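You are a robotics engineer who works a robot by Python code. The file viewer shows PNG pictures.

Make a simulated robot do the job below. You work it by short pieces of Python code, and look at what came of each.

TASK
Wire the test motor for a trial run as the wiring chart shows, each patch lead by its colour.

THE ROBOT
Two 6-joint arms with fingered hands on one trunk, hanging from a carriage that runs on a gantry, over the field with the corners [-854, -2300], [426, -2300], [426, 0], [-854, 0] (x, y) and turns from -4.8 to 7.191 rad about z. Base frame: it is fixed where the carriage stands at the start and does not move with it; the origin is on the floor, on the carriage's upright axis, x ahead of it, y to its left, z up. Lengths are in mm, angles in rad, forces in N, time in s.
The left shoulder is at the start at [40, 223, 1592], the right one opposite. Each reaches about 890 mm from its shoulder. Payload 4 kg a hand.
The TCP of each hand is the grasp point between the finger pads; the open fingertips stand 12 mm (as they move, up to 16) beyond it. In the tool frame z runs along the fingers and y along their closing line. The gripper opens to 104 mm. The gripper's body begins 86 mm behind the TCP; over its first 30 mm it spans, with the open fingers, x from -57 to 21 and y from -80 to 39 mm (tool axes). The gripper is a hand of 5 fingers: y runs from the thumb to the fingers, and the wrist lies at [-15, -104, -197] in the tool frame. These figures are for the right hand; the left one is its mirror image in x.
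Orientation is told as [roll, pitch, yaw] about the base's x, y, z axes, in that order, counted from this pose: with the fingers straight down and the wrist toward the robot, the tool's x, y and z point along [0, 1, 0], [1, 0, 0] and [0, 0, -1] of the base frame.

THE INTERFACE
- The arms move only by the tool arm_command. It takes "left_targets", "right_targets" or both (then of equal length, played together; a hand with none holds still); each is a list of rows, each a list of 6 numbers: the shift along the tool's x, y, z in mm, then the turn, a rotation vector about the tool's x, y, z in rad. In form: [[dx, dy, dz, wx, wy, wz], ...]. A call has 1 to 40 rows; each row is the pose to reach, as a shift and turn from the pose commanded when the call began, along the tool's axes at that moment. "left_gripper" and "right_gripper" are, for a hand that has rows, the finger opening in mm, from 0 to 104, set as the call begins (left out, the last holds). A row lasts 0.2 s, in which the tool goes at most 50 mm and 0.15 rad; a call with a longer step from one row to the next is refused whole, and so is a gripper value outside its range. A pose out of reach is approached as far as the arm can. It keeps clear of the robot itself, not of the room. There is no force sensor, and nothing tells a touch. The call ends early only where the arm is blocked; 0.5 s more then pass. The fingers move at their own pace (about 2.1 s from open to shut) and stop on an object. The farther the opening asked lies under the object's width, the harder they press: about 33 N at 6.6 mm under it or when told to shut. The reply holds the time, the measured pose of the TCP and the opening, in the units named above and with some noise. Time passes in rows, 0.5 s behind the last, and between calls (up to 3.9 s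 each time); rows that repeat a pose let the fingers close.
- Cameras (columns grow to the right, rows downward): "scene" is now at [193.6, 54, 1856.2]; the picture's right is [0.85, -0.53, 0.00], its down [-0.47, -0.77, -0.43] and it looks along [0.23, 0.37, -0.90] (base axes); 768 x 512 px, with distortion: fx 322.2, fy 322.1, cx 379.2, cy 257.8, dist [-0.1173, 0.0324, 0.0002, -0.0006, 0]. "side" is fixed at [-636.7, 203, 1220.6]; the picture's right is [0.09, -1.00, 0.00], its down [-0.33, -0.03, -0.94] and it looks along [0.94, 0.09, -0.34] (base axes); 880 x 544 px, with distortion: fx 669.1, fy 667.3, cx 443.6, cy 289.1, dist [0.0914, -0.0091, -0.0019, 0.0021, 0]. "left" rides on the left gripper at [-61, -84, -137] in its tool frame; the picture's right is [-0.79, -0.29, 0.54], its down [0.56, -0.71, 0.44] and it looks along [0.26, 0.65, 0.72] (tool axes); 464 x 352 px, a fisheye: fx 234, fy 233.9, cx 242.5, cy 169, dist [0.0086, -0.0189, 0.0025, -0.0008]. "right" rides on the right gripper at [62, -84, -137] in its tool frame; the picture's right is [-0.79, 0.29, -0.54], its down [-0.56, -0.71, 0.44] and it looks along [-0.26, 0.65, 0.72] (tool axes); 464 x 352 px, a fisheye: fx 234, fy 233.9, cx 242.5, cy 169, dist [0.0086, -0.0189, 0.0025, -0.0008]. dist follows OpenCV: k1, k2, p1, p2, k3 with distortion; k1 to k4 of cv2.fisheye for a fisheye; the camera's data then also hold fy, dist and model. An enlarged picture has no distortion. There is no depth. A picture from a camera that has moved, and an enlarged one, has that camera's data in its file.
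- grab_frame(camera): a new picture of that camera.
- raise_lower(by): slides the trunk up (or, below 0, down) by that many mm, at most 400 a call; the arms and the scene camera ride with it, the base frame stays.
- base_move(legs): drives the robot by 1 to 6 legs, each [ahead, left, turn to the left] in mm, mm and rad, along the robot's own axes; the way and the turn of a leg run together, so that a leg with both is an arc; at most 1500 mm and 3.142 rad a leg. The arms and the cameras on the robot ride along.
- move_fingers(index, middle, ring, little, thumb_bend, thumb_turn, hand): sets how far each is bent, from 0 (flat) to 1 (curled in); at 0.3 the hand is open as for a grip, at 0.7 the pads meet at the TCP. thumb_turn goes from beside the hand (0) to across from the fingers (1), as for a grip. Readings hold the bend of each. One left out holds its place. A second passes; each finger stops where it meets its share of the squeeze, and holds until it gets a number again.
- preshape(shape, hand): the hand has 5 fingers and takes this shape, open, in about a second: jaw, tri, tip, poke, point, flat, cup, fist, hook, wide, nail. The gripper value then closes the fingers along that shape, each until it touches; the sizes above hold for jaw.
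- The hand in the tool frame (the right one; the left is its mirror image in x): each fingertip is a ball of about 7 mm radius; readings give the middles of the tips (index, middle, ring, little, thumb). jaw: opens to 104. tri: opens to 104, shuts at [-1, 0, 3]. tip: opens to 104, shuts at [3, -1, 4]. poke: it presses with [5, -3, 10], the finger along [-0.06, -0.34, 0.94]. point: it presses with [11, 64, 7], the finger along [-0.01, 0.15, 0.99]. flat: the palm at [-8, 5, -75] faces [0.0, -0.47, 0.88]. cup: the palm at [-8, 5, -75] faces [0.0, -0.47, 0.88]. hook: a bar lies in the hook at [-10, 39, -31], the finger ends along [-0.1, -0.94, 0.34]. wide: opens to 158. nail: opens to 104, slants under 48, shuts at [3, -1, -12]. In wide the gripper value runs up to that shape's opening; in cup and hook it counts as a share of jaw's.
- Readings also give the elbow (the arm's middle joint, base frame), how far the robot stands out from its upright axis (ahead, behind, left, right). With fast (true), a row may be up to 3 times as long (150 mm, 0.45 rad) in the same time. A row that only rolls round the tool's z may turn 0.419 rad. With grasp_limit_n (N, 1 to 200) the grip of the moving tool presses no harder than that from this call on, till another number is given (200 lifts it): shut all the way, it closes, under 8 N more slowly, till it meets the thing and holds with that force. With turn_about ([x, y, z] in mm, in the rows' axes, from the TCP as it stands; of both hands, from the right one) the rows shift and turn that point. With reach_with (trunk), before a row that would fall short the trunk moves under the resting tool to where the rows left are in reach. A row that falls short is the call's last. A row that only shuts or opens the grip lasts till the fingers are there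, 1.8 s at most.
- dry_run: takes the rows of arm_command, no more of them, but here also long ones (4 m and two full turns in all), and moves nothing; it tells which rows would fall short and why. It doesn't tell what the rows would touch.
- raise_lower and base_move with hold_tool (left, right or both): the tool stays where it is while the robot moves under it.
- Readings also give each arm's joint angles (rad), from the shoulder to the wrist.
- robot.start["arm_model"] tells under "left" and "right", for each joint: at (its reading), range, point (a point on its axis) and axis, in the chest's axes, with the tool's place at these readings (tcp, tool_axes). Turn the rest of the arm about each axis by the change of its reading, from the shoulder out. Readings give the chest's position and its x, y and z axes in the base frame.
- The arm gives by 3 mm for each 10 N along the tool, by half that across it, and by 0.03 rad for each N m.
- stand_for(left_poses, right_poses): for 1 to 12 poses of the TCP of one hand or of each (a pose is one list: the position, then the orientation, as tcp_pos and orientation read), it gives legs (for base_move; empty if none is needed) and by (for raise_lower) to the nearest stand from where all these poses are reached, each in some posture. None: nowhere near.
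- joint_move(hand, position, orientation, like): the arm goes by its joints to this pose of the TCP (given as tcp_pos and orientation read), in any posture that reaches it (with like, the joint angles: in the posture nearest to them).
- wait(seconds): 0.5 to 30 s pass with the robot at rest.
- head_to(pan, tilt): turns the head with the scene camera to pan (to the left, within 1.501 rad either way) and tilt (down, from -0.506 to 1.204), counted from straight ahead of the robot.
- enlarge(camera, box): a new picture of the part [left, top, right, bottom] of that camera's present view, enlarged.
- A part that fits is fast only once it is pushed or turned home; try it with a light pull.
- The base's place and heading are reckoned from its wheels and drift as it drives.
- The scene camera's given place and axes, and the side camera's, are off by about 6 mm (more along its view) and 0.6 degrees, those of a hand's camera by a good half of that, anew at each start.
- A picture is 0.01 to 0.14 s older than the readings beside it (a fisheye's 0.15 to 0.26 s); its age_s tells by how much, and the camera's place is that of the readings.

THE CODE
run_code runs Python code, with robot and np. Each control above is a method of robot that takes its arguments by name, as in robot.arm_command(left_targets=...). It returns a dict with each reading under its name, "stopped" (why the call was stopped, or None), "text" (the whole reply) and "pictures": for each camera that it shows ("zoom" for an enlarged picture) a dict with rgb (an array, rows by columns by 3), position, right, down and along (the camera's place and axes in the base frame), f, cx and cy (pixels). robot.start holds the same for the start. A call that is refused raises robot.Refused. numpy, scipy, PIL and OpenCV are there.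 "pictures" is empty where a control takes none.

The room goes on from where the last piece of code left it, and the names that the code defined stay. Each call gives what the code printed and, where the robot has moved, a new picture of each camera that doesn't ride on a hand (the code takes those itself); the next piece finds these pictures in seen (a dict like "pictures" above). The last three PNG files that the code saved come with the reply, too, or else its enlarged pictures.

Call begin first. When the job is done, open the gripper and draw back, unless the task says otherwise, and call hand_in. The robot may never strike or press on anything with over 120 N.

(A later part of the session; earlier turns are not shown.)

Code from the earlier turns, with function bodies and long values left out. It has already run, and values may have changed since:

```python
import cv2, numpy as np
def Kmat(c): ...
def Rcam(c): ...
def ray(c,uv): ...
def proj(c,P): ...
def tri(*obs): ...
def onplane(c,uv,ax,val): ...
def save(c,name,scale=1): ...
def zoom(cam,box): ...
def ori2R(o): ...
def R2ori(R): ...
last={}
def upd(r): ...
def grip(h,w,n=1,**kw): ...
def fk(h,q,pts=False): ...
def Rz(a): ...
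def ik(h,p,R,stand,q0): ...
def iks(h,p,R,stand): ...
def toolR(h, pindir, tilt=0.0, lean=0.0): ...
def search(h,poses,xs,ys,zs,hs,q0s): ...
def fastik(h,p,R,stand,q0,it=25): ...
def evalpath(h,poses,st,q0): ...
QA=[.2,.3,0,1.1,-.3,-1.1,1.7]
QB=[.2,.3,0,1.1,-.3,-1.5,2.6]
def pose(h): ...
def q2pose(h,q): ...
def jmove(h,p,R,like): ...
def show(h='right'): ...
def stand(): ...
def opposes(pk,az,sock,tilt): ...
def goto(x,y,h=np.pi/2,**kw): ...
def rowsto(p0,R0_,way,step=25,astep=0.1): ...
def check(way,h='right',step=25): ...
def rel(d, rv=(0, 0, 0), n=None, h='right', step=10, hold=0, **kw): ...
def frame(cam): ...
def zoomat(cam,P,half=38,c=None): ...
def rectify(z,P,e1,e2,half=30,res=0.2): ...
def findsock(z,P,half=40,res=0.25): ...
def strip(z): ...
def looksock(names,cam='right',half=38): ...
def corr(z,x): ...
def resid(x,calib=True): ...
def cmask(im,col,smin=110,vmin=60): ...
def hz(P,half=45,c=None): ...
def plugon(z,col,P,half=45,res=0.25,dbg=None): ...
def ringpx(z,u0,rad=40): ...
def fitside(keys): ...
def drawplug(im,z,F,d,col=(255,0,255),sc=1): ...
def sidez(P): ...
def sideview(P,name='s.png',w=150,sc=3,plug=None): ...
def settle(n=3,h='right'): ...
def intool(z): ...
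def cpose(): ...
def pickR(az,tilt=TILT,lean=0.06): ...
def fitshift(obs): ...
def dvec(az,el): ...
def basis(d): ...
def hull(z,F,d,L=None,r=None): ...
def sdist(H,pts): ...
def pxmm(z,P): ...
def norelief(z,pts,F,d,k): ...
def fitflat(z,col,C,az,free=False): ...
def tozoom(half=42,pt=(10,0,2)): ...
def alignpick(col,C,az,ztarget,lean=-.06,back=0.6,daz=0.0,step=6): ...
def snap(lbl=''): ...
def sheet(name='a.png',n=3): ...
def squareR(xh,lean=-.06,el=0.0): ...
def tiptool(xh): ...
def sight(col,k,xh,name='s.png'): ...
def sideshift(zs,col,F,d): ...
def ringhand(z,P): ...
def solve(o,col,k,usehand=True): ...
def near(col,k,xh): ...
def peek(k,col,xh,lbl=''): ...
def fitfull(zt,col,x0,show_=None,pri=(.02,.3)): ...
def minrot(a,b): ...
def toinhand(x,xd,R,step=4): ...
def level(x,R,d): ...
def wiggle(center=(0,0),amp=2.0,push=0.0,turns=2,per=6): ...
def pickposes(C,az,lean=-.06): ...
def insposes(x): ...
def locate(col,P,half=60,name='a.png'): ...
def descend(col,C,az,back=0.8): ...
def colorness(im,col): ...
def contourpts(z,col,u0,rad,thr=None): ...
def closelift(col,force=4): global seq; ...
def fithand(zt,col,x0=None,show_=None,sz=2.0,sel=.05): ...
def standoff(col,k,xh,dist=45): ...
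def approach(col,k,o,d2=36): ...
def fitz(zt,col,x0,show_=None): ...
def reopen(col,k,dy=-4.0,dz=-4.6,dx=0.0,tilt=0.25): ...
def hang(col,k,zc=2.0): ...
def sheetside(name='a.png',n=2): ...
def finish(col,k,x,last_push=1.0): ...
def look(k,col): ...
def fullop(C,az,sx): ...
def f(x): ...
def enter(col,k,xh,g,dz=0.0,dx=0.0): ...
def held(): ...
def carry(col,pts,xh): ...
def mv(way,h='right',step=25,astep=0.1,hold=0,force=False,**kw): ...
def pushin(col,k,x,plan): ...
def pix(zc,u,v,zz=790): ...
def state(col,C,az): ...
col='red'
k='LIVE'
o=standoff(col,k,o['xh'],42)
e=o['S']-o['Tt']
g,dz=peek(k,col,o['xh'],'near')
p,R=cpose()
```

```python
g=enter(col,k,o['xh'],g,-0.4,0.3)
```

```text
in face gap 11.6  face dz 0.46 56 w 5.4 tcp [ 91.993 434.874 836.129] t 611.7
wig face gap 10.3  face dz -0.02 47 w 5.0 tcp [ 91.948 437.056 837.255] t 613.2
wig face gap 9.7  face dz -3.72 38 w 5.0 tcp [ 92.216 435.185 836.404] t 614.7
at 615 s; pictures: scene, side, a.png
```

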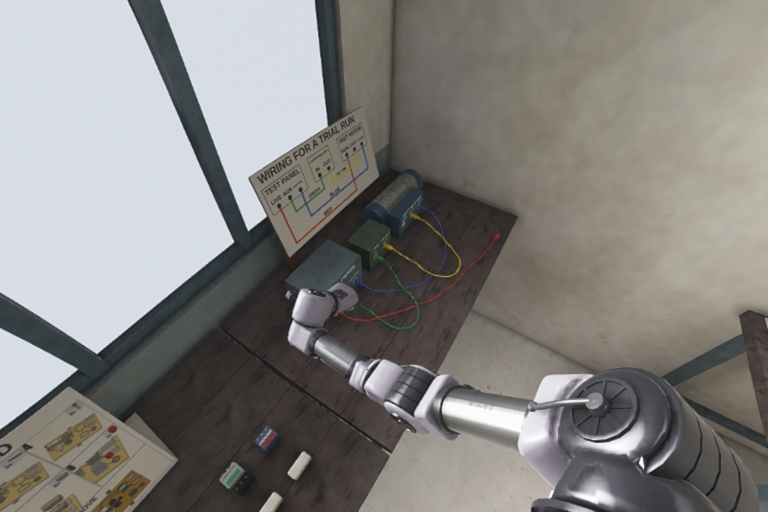

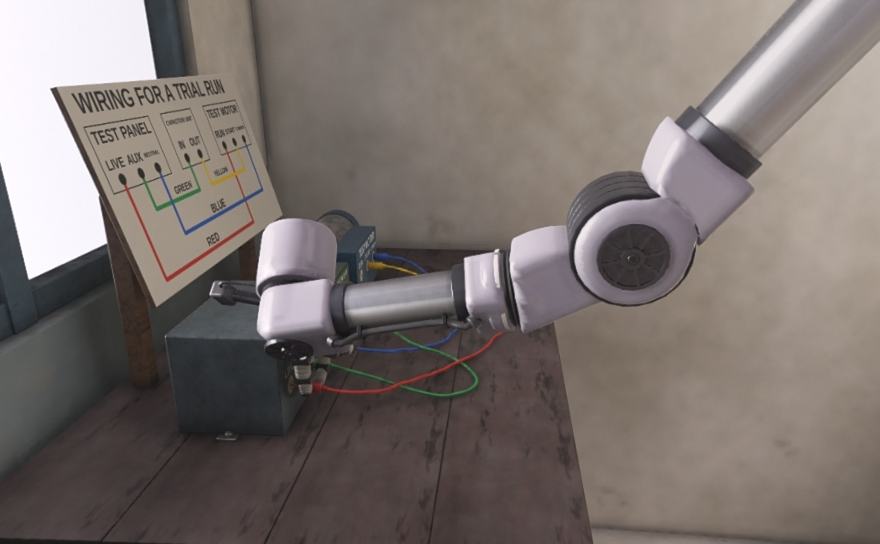

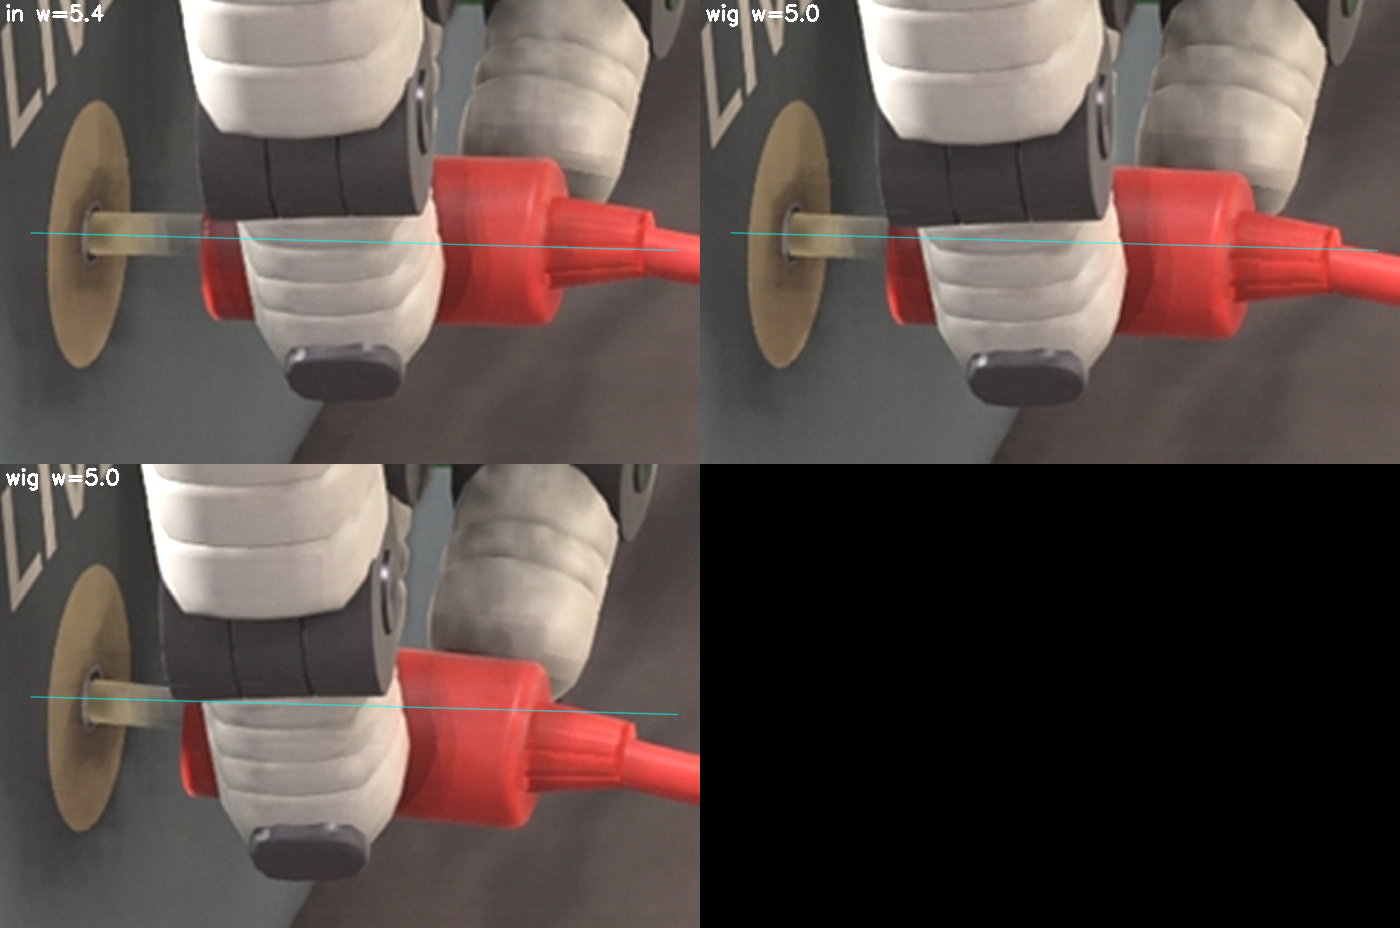

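```python
x,R=reopen(col,k,dy=-5,dz=-5.3,dx=-3.2,tilt=0.28);print('F.d',x[:3]@dvec(x[3],x[4]))
```

```text
hang [13.823 -1.298  5.718 -0.041  0.18 ] 407 dir [-0.031  0.995  0.099]
open face gap 9.7  face dz -0.83 78 w 25.8 tcp [ 89.295 433.579 831.186] t 619.1
F.d 14.664493794709434
at 619 s; pictures: scene, side, b.png, a.png
```

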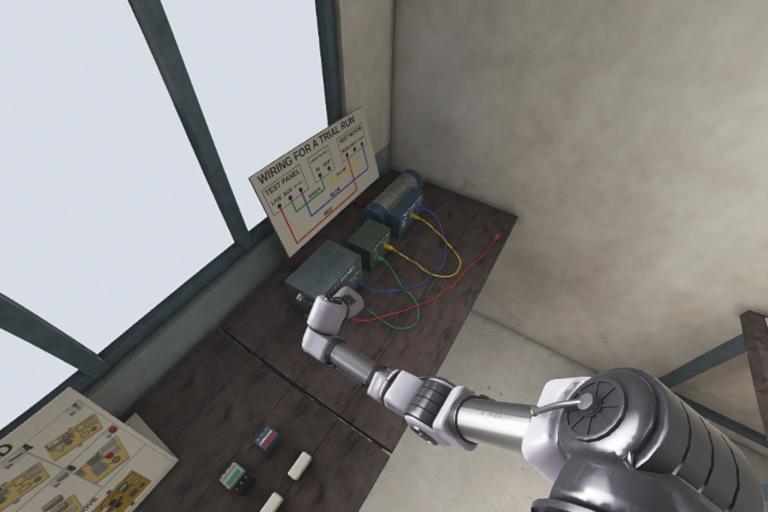

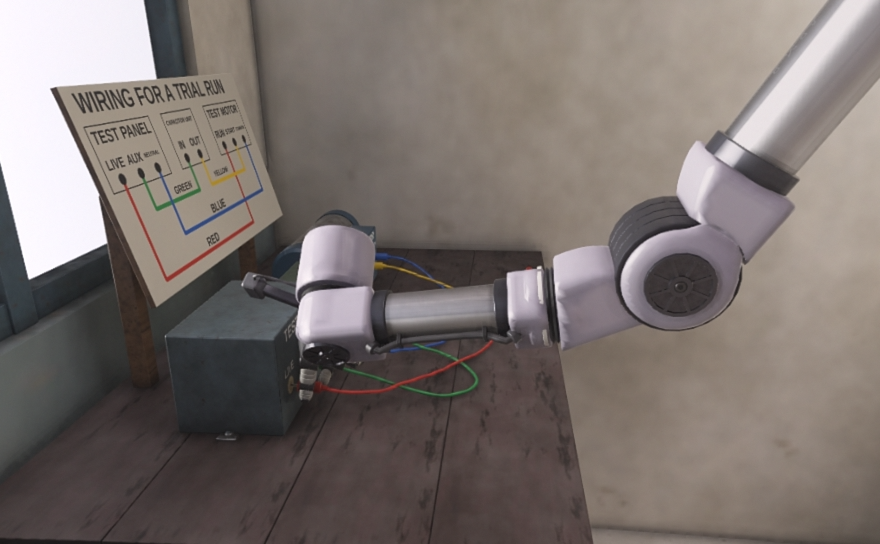

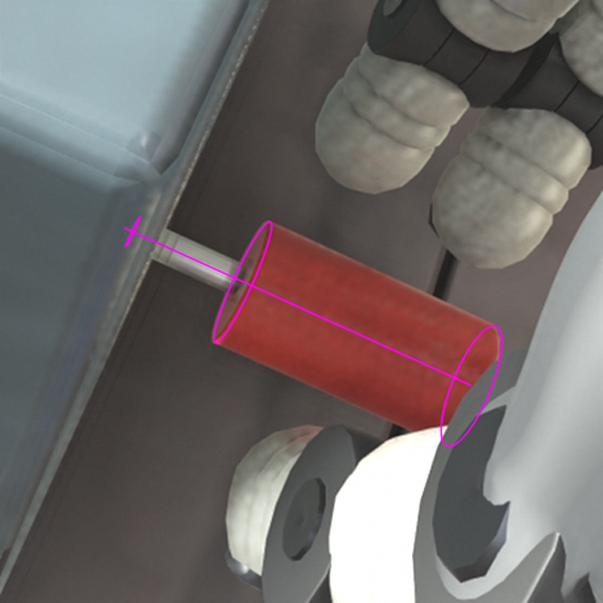

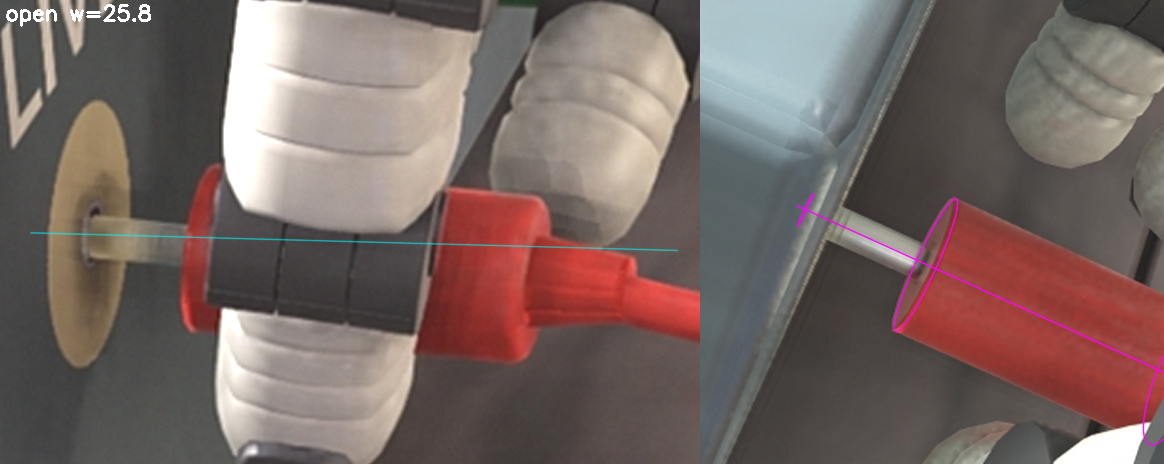

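```python
seq=[];rel([0,-0.9,-0.2],n=1);upd(robot.wait(seconds=.5));x=np.array([15,-.8,5,.0,.21]);peek(k,col,x,'adj')
grip('right',0,n=3,grasp_limit_n=4);peek(k,col,x,'4N');zt=snap();seq.pop();print(fithand(zt,col,x),np.array(last['right_fingertips'])[[0,1,4]].ravel());sheetside()
```

```text
adj face gap 10.0  face dz -0.90 80 w 25.8 tcp [ 89.278 433.558 831.09 ] t 619.9
4N face gap 10.5  face dz -0.46 86 w 7.9 tcp [ 89.198 433.542 831.283] t 621.6
(array([13.282, -0.378,  6.636, -0.05 ,  0.209]), 322) [  6.4   9.1   4.1  -9.3  10.4   4.3  -0.2 -15.1   2.9]
at 622 s; pictures: scene, side, a.png
```

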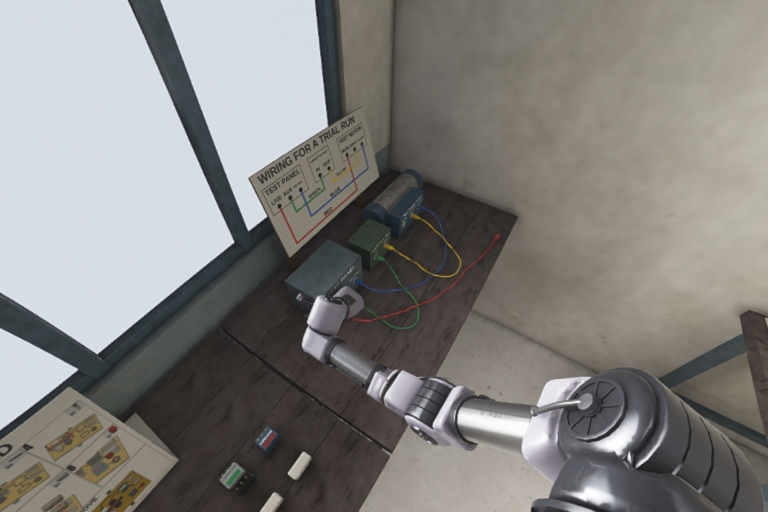

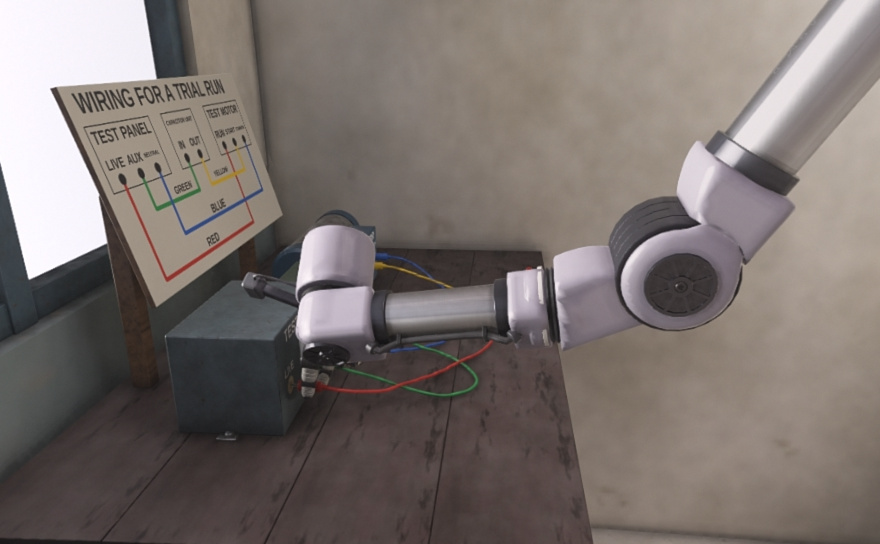

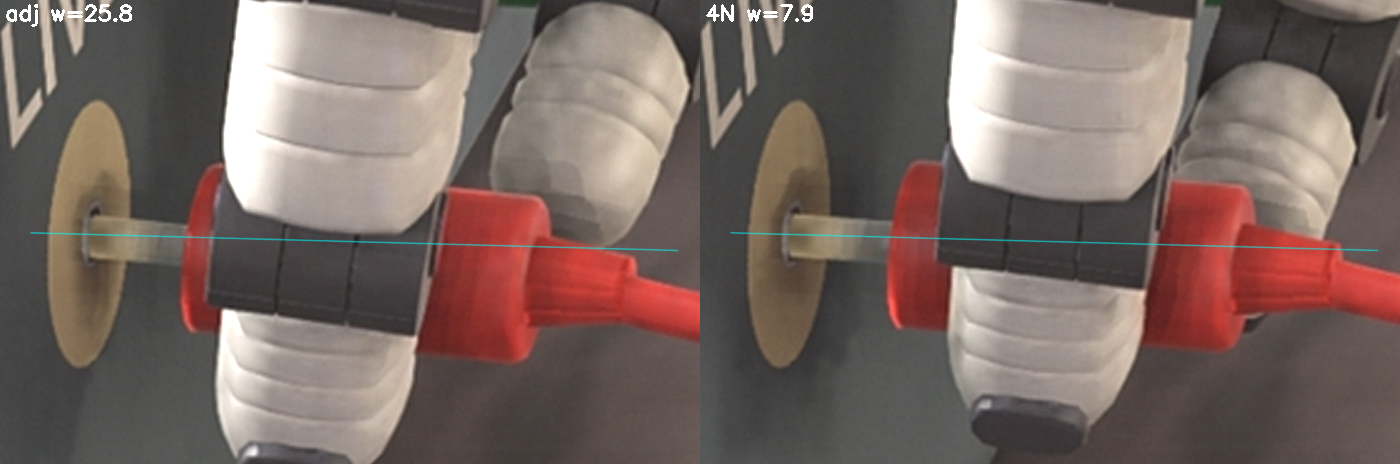

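```python
seq=[];p,R=cpose();level(x,R,[-0.025,0.997,0.035]);rel([0,.8,0],n=1);peek(k,col,x,'lev')
grip('right',0,n=1,grasp_limit_n=18);peek(k,col,x,'18N');print(held());sheetside()
```

```text
level [-0.709  0.006  0.992] [-0.035  0.    -0.025]
lev face gap 10.5  face dz -0.22 84 w 7.8 tcp [ 88.653 432.372 832.345] t 622.9
18N face gap 10.6  face dz -0.13 89 w 6.4 tcp [ 88.512 432.488 832.215] t 623.6
22.35
at 624 s; pictures: scene, side, a.png
```

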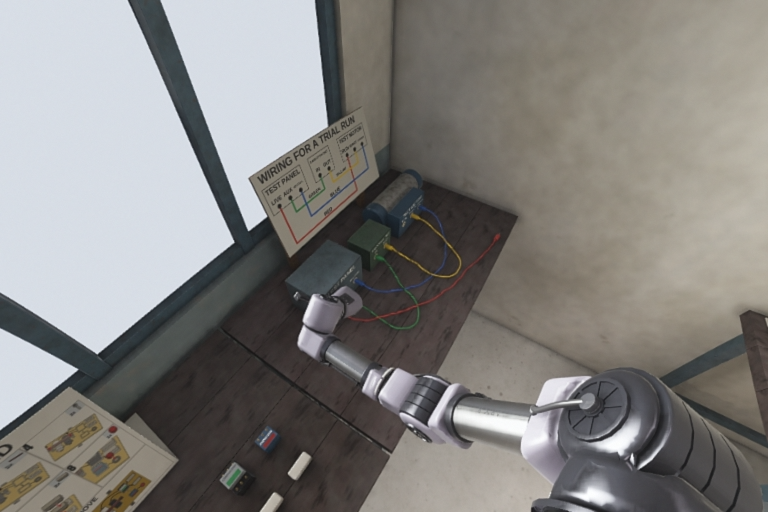

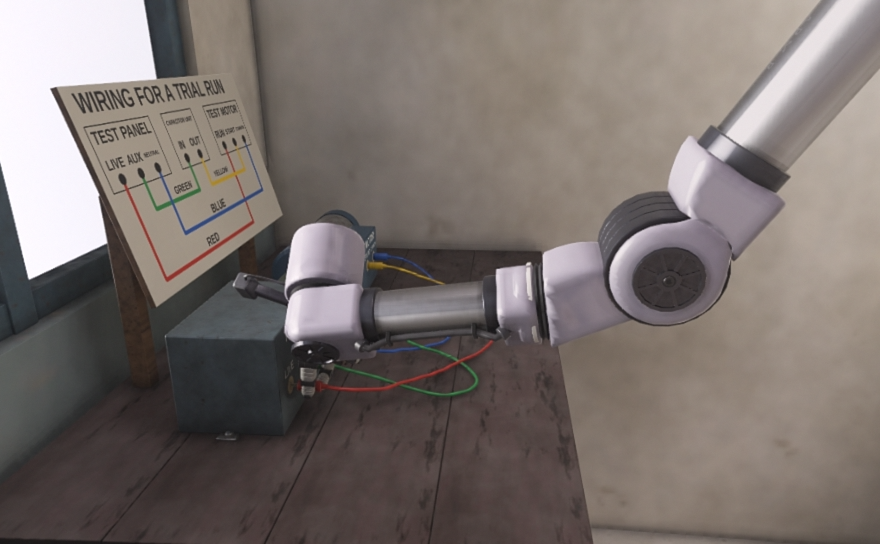

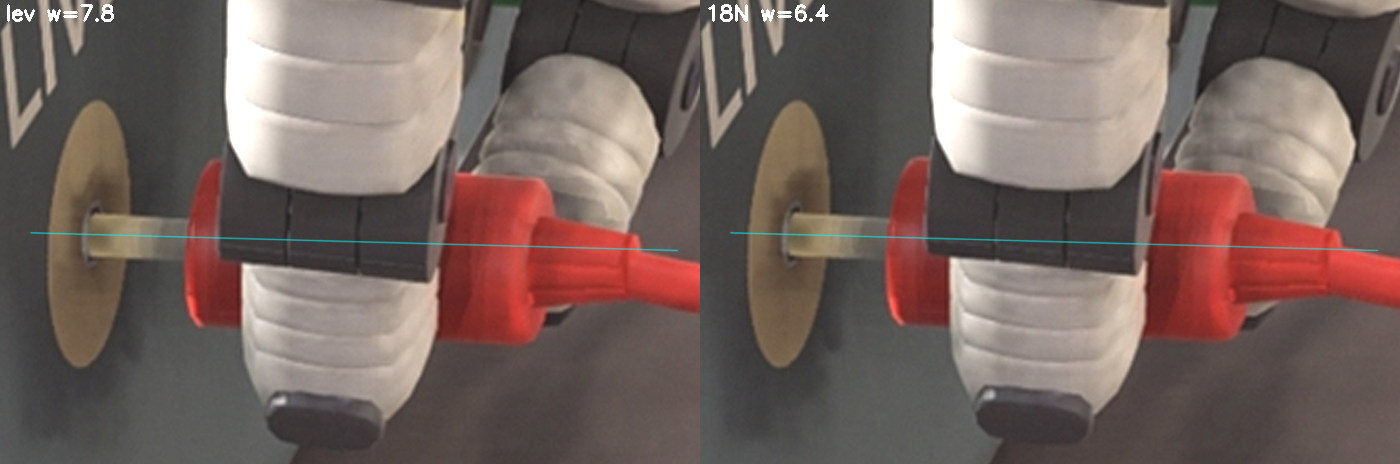

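```python
seq=[];g=pushin(col,k,x,[((-.3,.5),1.0,6),((-.5,.5),1.5,5),((-.4,.6),2.0,3),((-.4,.3),2.0,2),((-.2,.2),2.0,1.2)]);sheetside()
```

```text
+6 face gap 7.2  face dz 0.16 89 w 5.5 tcp [ 88.449 438.078 832.591] t 625.4
+11 face gap 5.8  face dz -0.24 81 w 5.0 tcp [ 88.486 439.309 831.017] t 628.1
+14 face gap 4.4  face dz -0.43 68 w 5.0 tcp [ 87.842 440.354 831.01 ] t 630.8
+16 face gap 1.2  face dz -0.23 69 w 5.3 tcp [ 88.612 444.748 832.644] t 633.6
+17.2 face gap 0.2  face dz 0.06 65 w 5.4 tcp [ 88.626 444.476 832.024] t 636.3
at 636 s; pictures: scene, side, a.png
```

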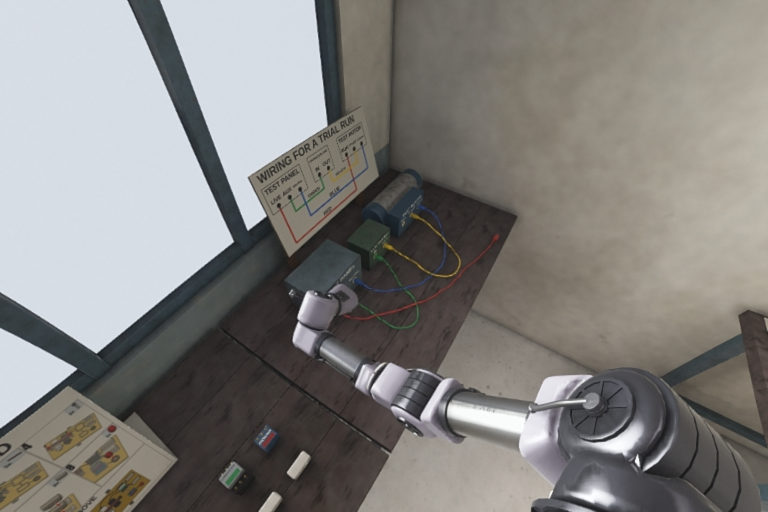

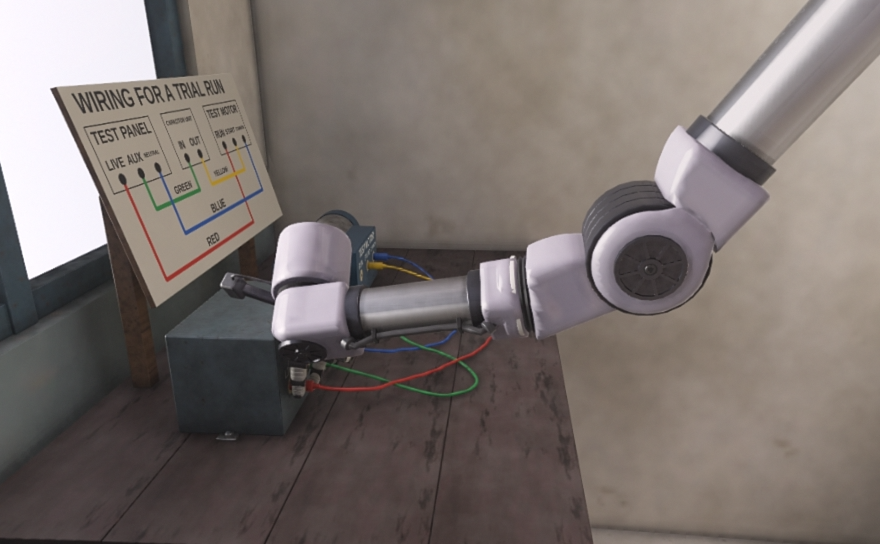

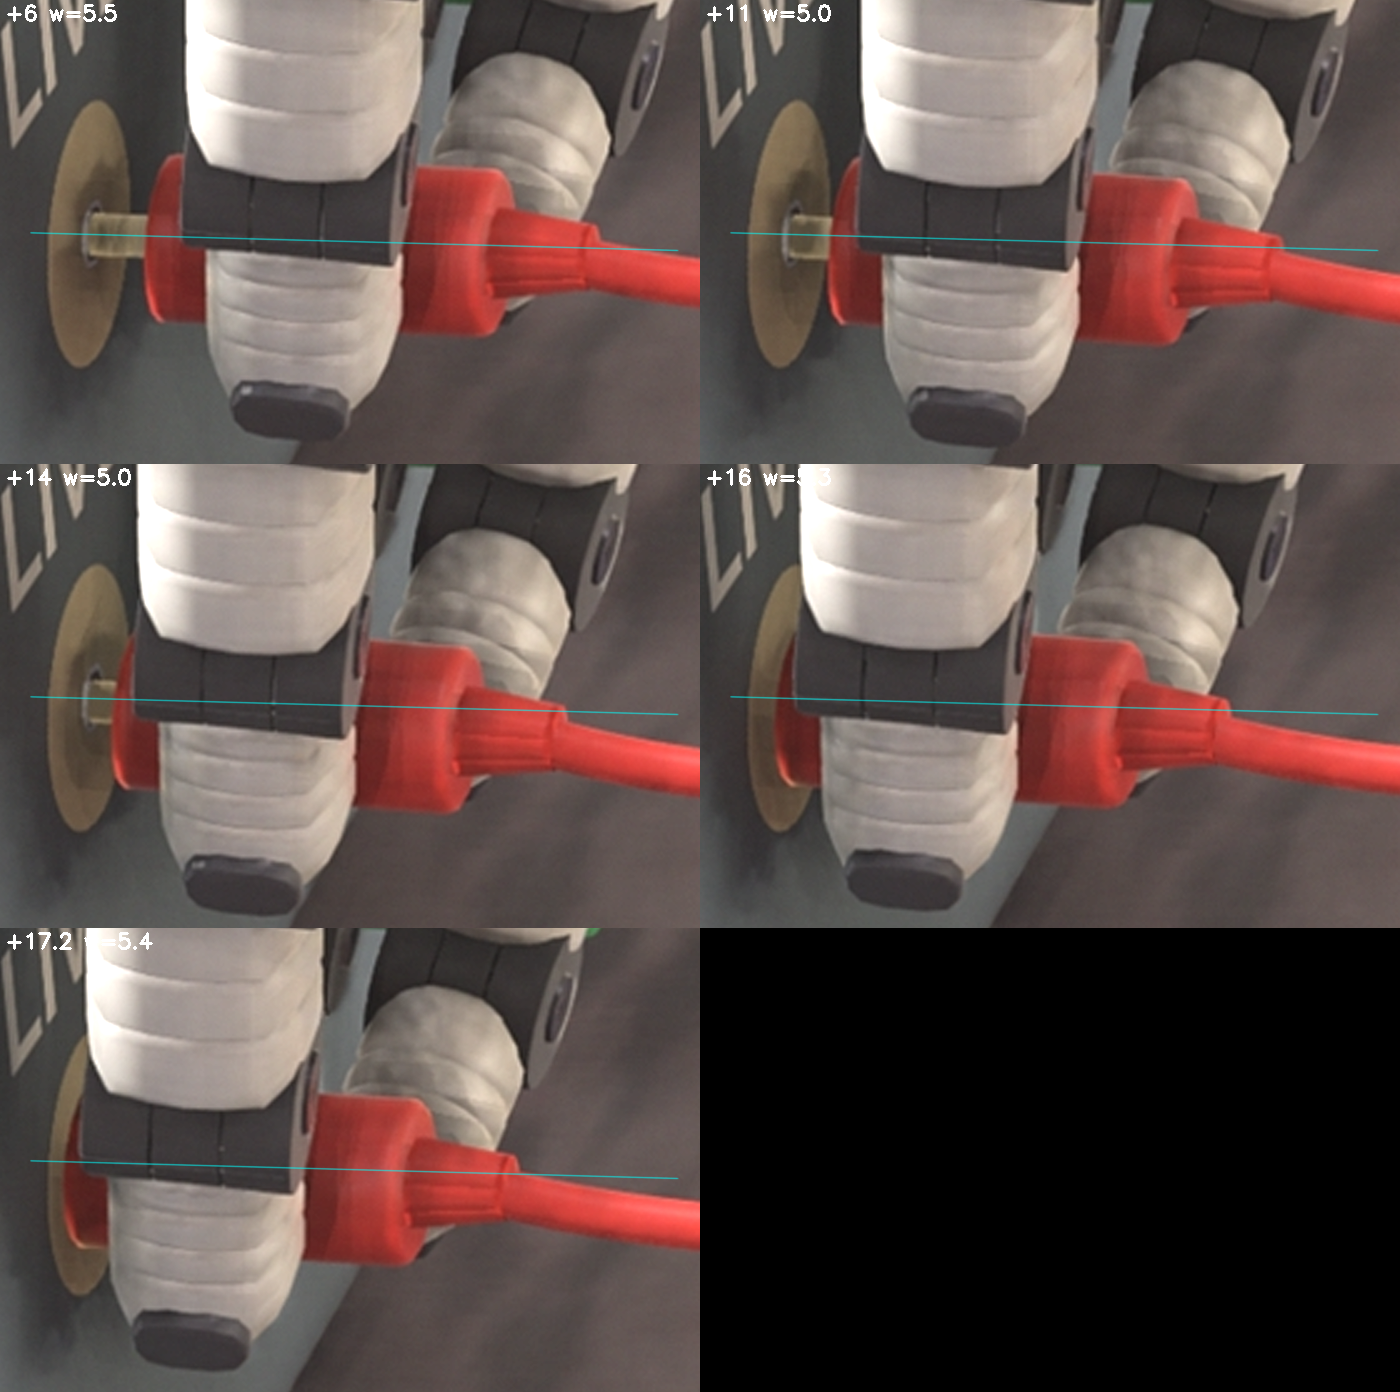

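```python
finish(col,k,x,last_push=0.4)
```

```text
last face gap 0.3  face dz 0.02 66 w 5.4 tcp [ 88.824 444.78  831.667] t 637.9
pull face gap 0.2  face dz 0.34 74 w 6.2 tcp [ 87.341 443.251 832.99 ] t 640.6
LIVE red gap -0.03 dz 0.03 tilt 0.019 342
at 645 s; pictures: scene, side, a.png
```

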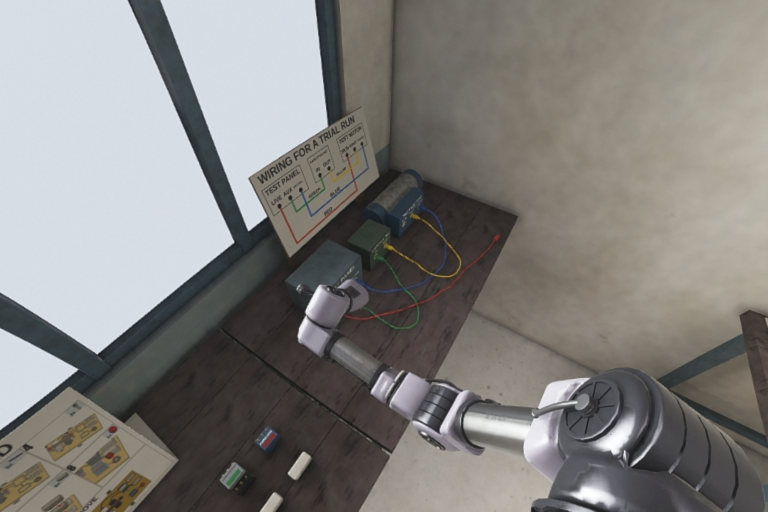

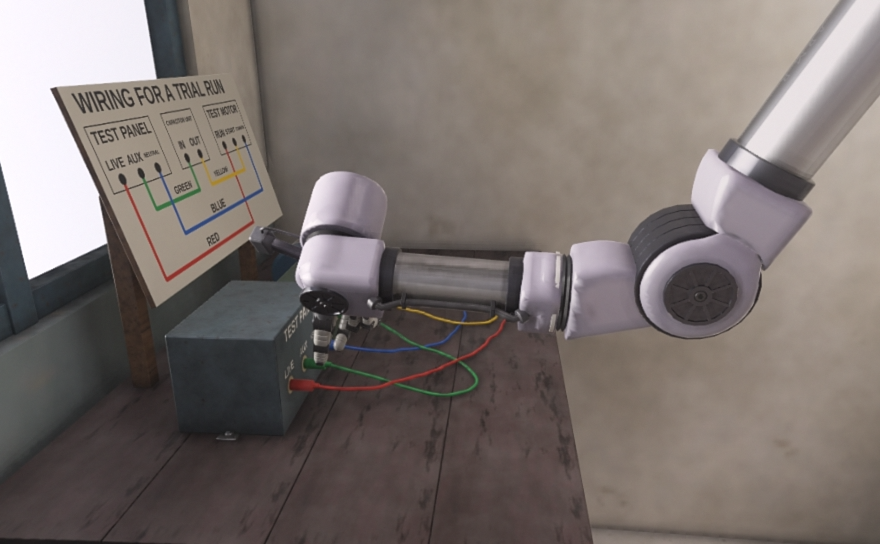

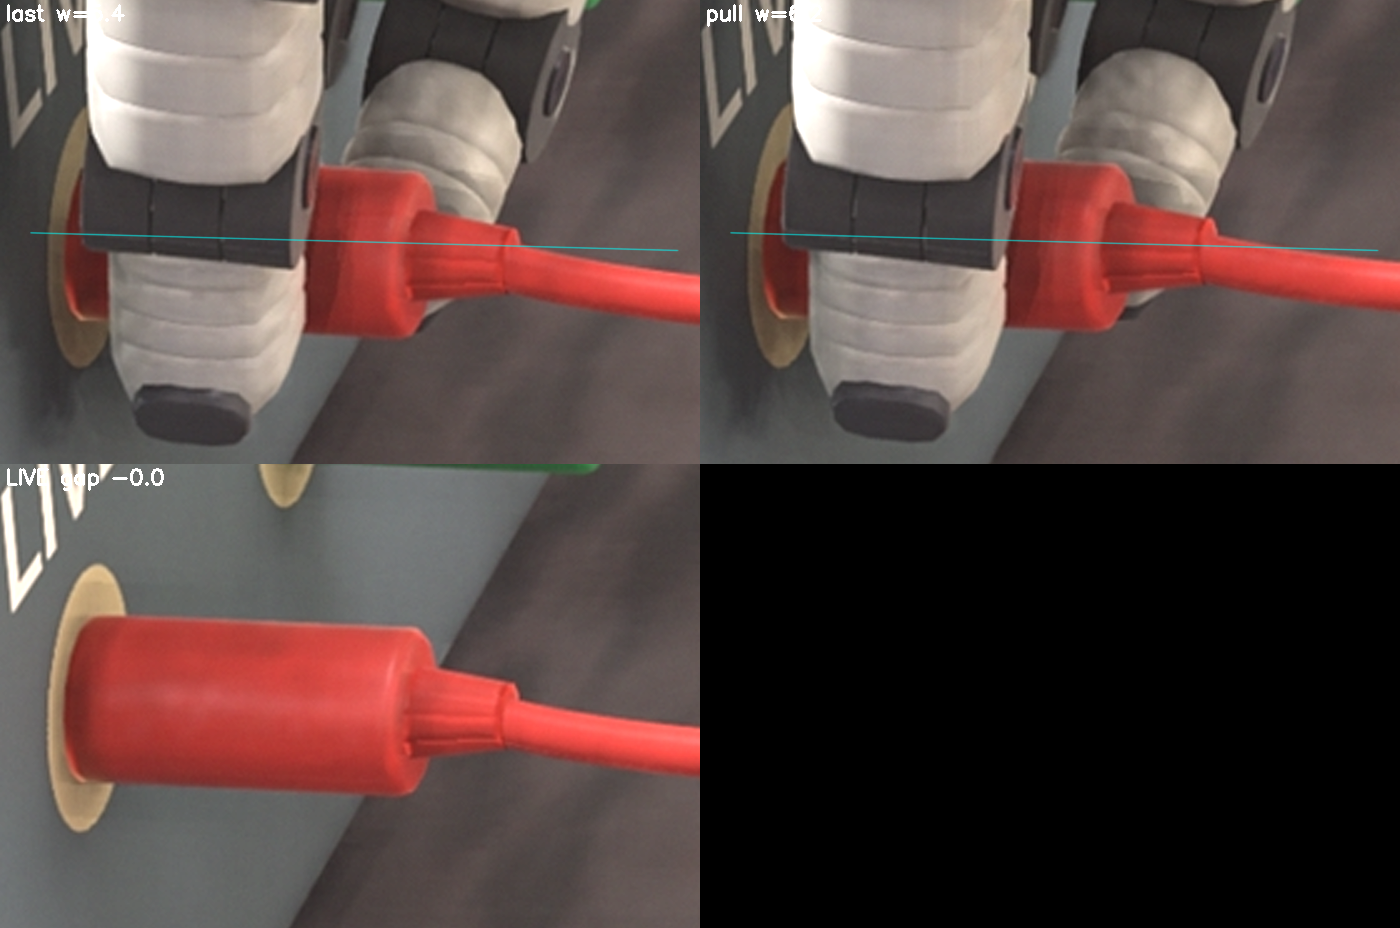

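```python
mv([([100,370,915],toolR('right',np.pi/2,0.15,0)),([130,250,930],toolR('right',1.5,0.12,0))],hold=1)
z=zoom('scene',[400,190,540,330]);save(z,'a.png',1.5)
z2=zoom('scene',[480,222,512,254]);save(z2,'b.png',.8)
o_=plugon(z2,col,np.array([670,150,790.]),half=70);print(o_)
Cr=o_[0];azr=o_[1]
res=search('right',fullop(Cr,azr,516),[-100,-50,0,50,100],[-90,-60,-30,-3],[1320,1358,1400,1440],[1.565],[QA])
for r in res[:10]: print(r[0],r[1],r[2][0],r[2][-1])
```

```text
(array([675.431, 152.845, 790.   ]), np.float64(-0.10471975511966004), np.float64(15.07462112542558), np.float64(42.659162290405334))
0.25 (-50, -3, 1358, 1.565) [ 0.09   0.433  0.     1.339 -0.225 -1.254  1.684] [ 0.235  0.755  0.     0.546  0.4   -1.62   2.649]
0.22 (0, -30, 1400, 1.565) [ 0.184  0.279  0.     1.153 -0.4   -1.166  1.735] [ 0.301  0.635  0.     0.478  0.306 -1.575  2.722]
0.18 (0, -90, 1358, 1.565) [ 0.37   0.261  0.     1.04  -0.414 -1.213  1.67 ] [ 0.486  0.626  0.     0.4    0.204 -1.653  2.703]
0.17 (0, -3, 1400, 1.565) [ 0.091  0.298  0.     1.264 -0.376 -1.194  1.743] [ 0.116  0.673  0.     0.706  0.423 -1.639  2.78 ]
0.16 (-50, -3, 1320, 1.565) [ 0.075  0.477  0.     1.469 -0.174 -1.367  1.66 ] [ 0.026  0.856  0.     0.894  0.597 -1.785  2.768]
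0.15 (-50, -60, 1320, 1.565) [ 0.282  0.401  0.     1.23  -0.253 -1.303  1.601] [ 0.451  0.738  0.     0.433  0.26  -1.68   2.613]
0.15 (0, -60, 1358, 1.565) [ 0.263  0.283  0.     1.189 -0.381 -1.261  1.667] [ 0.243  0.678  0.     0.725  0.366 -1.769  2.774]
0.15 (50, -90, 1400, 1.565) [ 0.369  0.158  0.     0.932 -0.542 -1.142  1.78 ] [ 0.367  0.542  0.     0.547  0.234 -1.677  2.816]
0.14 (-50, -30, 1320, 1.565) [ 0.173  0.439  0.     1.362 -0.211 -1.342  1.626] [ 0.195  0.8    0.     0.736  0.456 -1.775  2.699]
0.13 (50, -30, 1440, 1.565) [ 0.194  0.168  0.     1.04  -0.542 -1.096  1.834] [ 0.226  0.545  0.     0.567  0.298 -1.57   2.824]
at 647 s; pictures: scene, side, a.png, b.png
```

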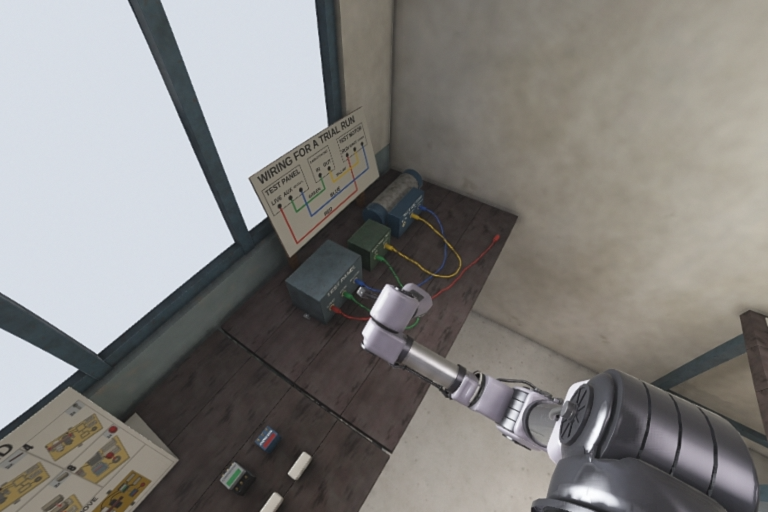

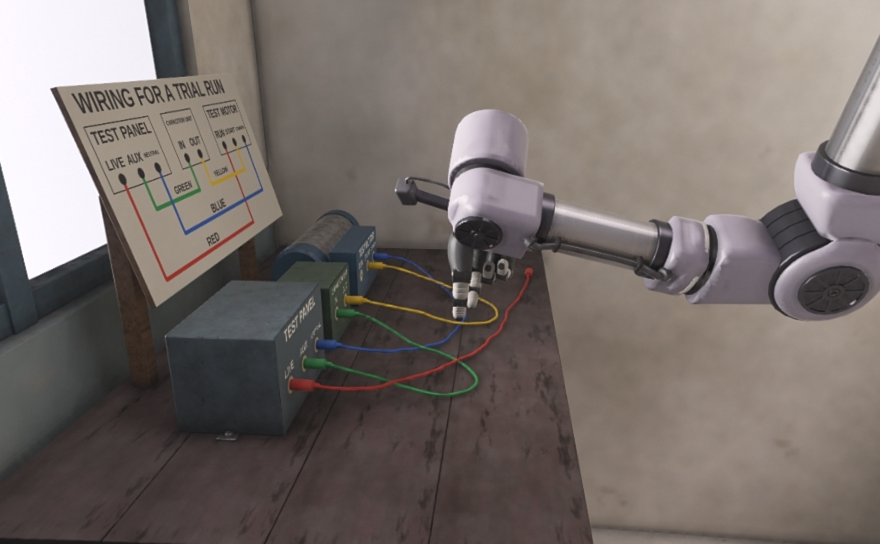

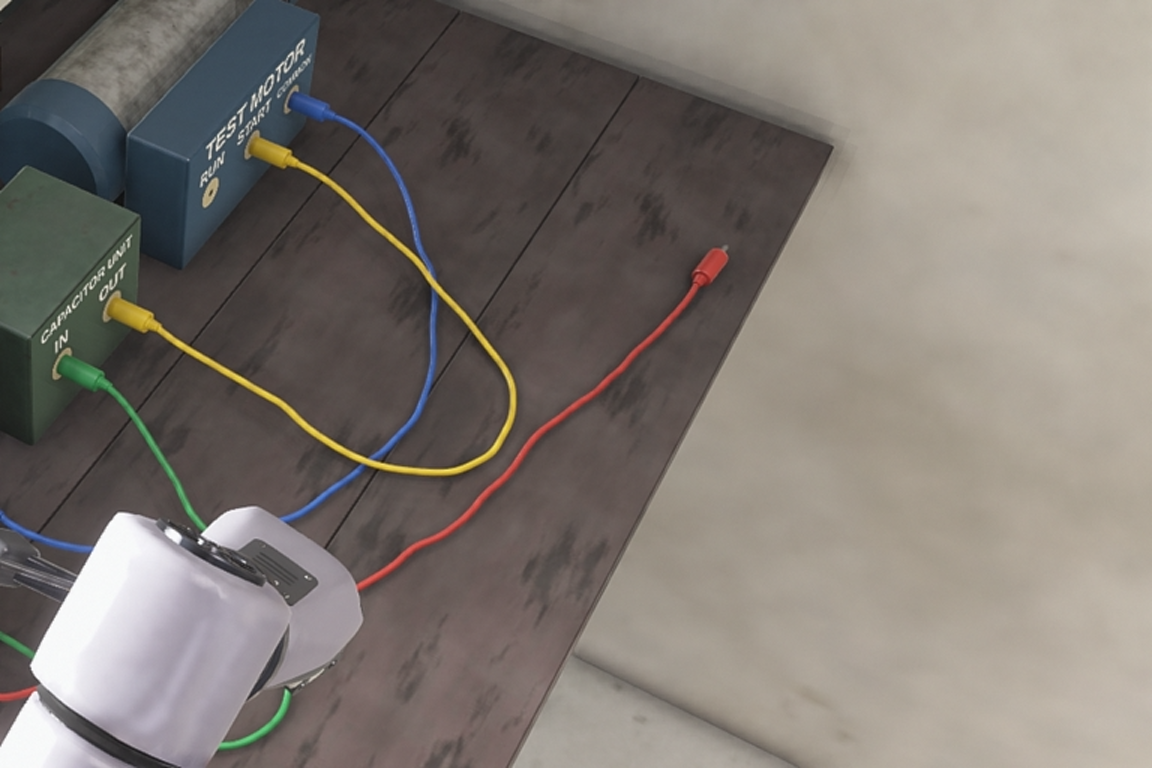

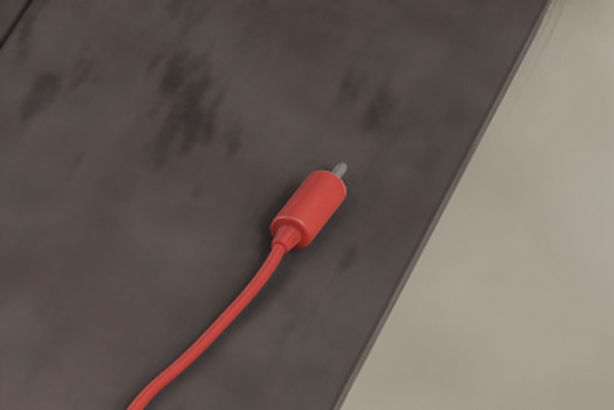

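```python
a=onplane(z2,np.array([327,186])/.8,2,790);b=onplane(z2,np.array([290,236])/.8,2,790);print(a,b,np.arctan2(*(a-b)[[1,0]]))
azr=-0.17
res=search('right',fullop(Cr,azr,516),[-80,-60,-40,-20,0,20],[-30,-15,-3],[1340,1360,1380,1400],[1.565,1.35,1.15],[QA])
for r in res[:14]: print(r[0],r[1],r[2][0],r[2][-1])
print([ (j['range']) for j in robot.start['arm_model']['right']['joints']] if 'joints' in robot.start['arm_model']['right'] else robot.start['arm_model']['right'].keys())
```

```text
[689.473 151.358 790.   ] [660.228 153.936 790.   ] -0.0879075033403125
0.22 (-40, -3, 1360, 1.565) [ 0.085  0.413  0.     1.352 -0.246 -1.264  1.689] [ 0.232  0.752  0.     0.558  0.436 -1.652  2.708]
0.21 (-60, -3, 1340, 1.565) [ 0.086  0.473  0.     1.383 -0.181 -1.292  1.669] [ 0.32   0.782  0.     0.446  0.392 -1.629  2.638]
0.21 (-20, -15, 1380, 1.565) [ 0.129  0.343  0.     1.265 -0.323 -1.219  1.705] [ 0.292  0.695  0.     0.481  0.374 -1.61   2.723]
0.19 (-40, -15, 1360, 1.565) [ 0.128  0.399  0.     1.305 -0.26  -1.253  1.677] [ 0.361  0.728  0.     0.394  0.345 -1.595  2.664]
0.19 (20, -3, 1400, 1.35) [ 0.297  0.044  0.     1.062 -0.618 -1.098  1.626] [ 0.513  0.461  0.     0.387  0.052 -1.591  2.733]
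0.18 (-20, -30, 1360, 1.565) [ 0.17   0.345  0.     1.28  -0.314 -1.266  1.673] [ 0.247  0.719  0.     0.624  0.415 -1.713  2.761]
0.18 (-20, -3, 1380, 1.565) [ 0.087  0.354  0.     1.312 -0.311 -1.23   1.713] [ 0.192  0.715  0.     0.605  0.442 -1.648  2.757]
0.18 (20, -30, 1380, 1.35) [ 0.375  0.031  0.     1.016 -0.623 -1.126  1.609] [ 0.572  0.45   0.     0.382  0.024 -1.639  2.735]
0.18 (20, -15, 1380, 1.35) [ 0.325  0.038  0.     1.09  -0.608 -1.144  1.592] [ 0.459  0.471  0.     0.56   0.08  -1.715  2.743]
0.17 (-40, -3, 1340, 1.565) [ 0.077  0.434  0.     1.422 -0.22  -1.323  1.673] [ 0.107  0.804  0.     0.77   0.547 -1.754  2.778]
0.17 (0, -15, 1400, 1.565) [ 0.132  0.289  0.     1.216 -0.386 -1.182  1.738] [ 0.262  0.656  0.     0.509  0.373 -1.599  2.765]
0.17 (0, -3, 1380, 1.35) [ 0.306  0.082  0.     1.115 -0.56  -1.139  1.572] [ 0.546  0.496  0.     0.373  0.05  -1.608  2.696]
0.16 (-40, -30, 1340, 1.565) [ 0.172  0.401  0.     1.316 -0.253 -1.298  1.646] [ 0.297  0.753  0.     0.565  0.399 -1.712  2.708]
0.16 (-40, -15, 1340, 1.565) [ 0.12   0.419  0.     1.375 -0.235 -1.313  1.66 ] [ 0.185  0.782  0.     0.691  0.485 -1.743  2.748]
dict_keys(['at', 'range', 'point', 'axis', 'slides', 'tcp', 'tool_axes'])
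at 647 s; pictures: none, as the robot has not moved
```

```python
goto(-42,-4);show()
way=[([560,270,895],toolR('right',1.0,0.12,0)),([655,165,850],toolR('right',0.4,0.12,-.03))]
print(check(way));mv(way,hold=1);upd(robot.wait(seconds=.5));show()
C,az=locate(col,Cr);print(C,az)
way=[([C[0],C[1],826],pickR(az+.2,lean=-.06)),([C[0],C[1],808],pickR(az,lean=-.06)),([C[0],C[1],791],pickR(az,lean=-.06))];print(check(way))
```

```text
right [434.1, 376.0, 926.4] [0.119, 0.005, -0.075] w 26.9 q [-0.056, 0.351, 0.0, 1.906, -0.307, -1.787, 1.628] st [ -40.2     -4.8   1357.2      1.561] t 649.7
(np.float64(0.17235948687767544), array([-0.214,  0.614,  0.   ,  1.891, -0.027, -1.835,  2.04 ]))
right [655.5, 168.0, 852.0] [0.125, -0.03, -1.171] w 26.9 q [-0.426, 0.995, 0.0, 1.499, 0.637, -1.679, 2.779] st [ -40.      -4.8   1357.2      1.561] t 653.5
red [683.385 144.789  -0.108] 1.0
[683.385 144.789 790.   ] -0.10826878002860439
(np.float64(0.23776741325301876), array([-0.355,  0.959,  0.   ,  1.411,  0.63 , -1.707,  2.764]))
at 653 s; pictures: scene, side, a.png
```

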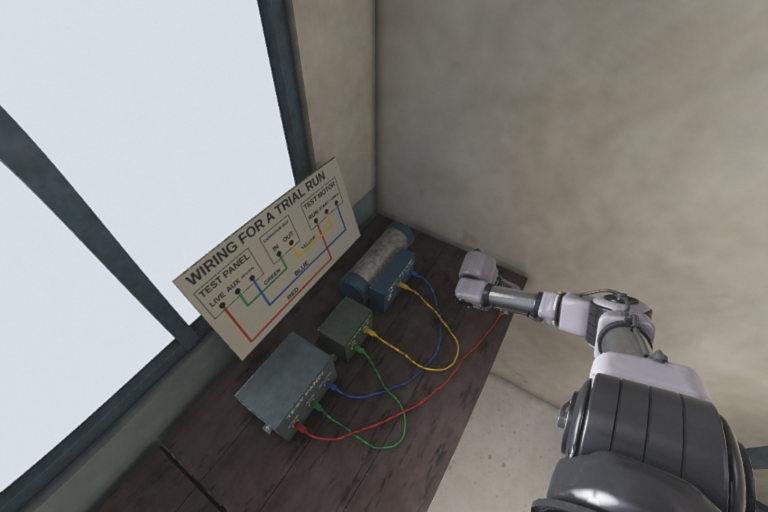

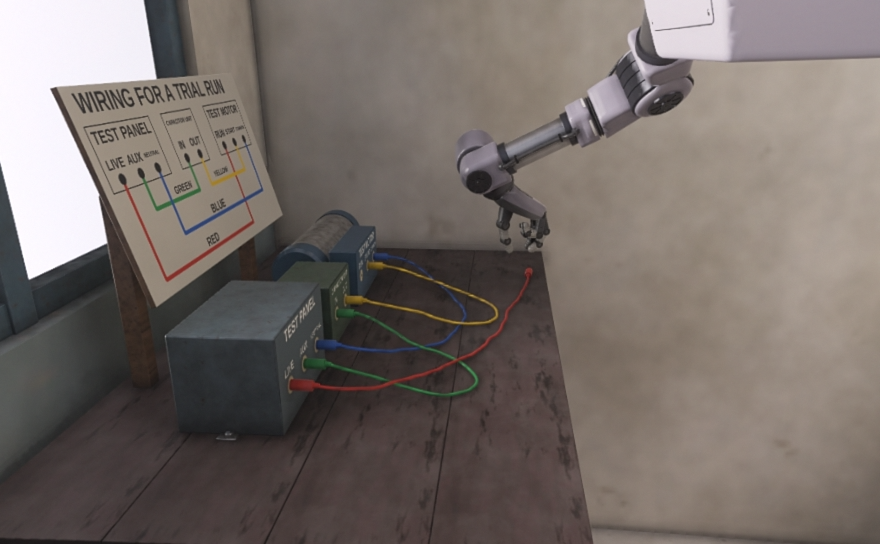

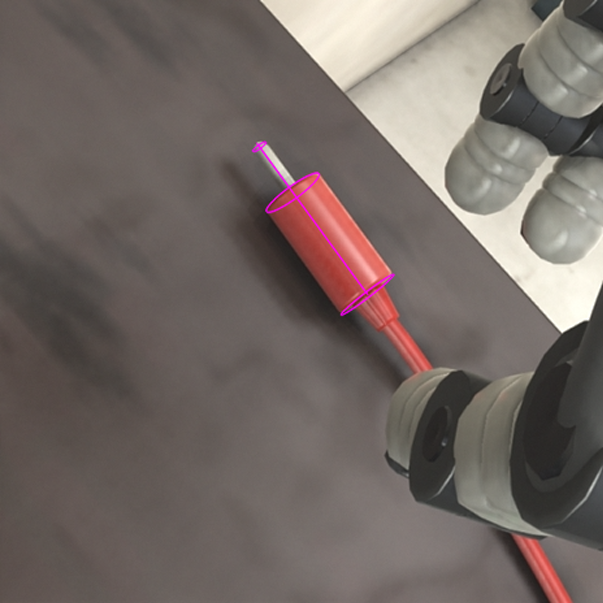

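```python
m,qs=evalpath('right',pickposes(C,az),stand(),QB);print(m,qs)
if qs[-1][3]<0.42:
    goto(stand()[0]+10,-4);show();m,qs=evalpath('right',pickposes(C,az),stand(),QB);print(m,qs)
grip('right',26)
mv([([C[0],C[1],826],pickR(az+.2,lean=-.06)),([C[0],C[1],808],pickR(az,lean=-.06))],step=12,astep=.08,hold=2);upd(robot.wait(seconds=.5));show()
C,az=descend(col,C,az,back=1.6);print(C,az)
```

```text
0.26503160717961505 [array([ 0.07 ,  0.815,  0.   ,  0.805,  0.538, -1.734,  2.737]), array([ 0.177,  0.765,  0.   ,  0.627,  0.441, -1.649,  2.677])]
right [684.1, 143.3, 809.3] [0.095, -0.062, -1.671] w 25.5 q [0.072, 0.813, 0.0, 0.794, 0.534, -1.724, 2.724] st [ -40.      -4.8   1357.2      1.561] t 656.9
plug [684.127 145.633  -0.121] 0.78 move [-1.31   2.963 -8.316]
plug [682.5   145.042  -0.115] 0.8 move [-0.617 -0.228 -7.299]
tcp [681.238 146.425 792.803] plug centre: along 2.2 across -1.2 0.9
[683.275 145.033 790.   ] -0.11316137590977632
at 659 s; pictures: scene, side, b.png, s.png
```

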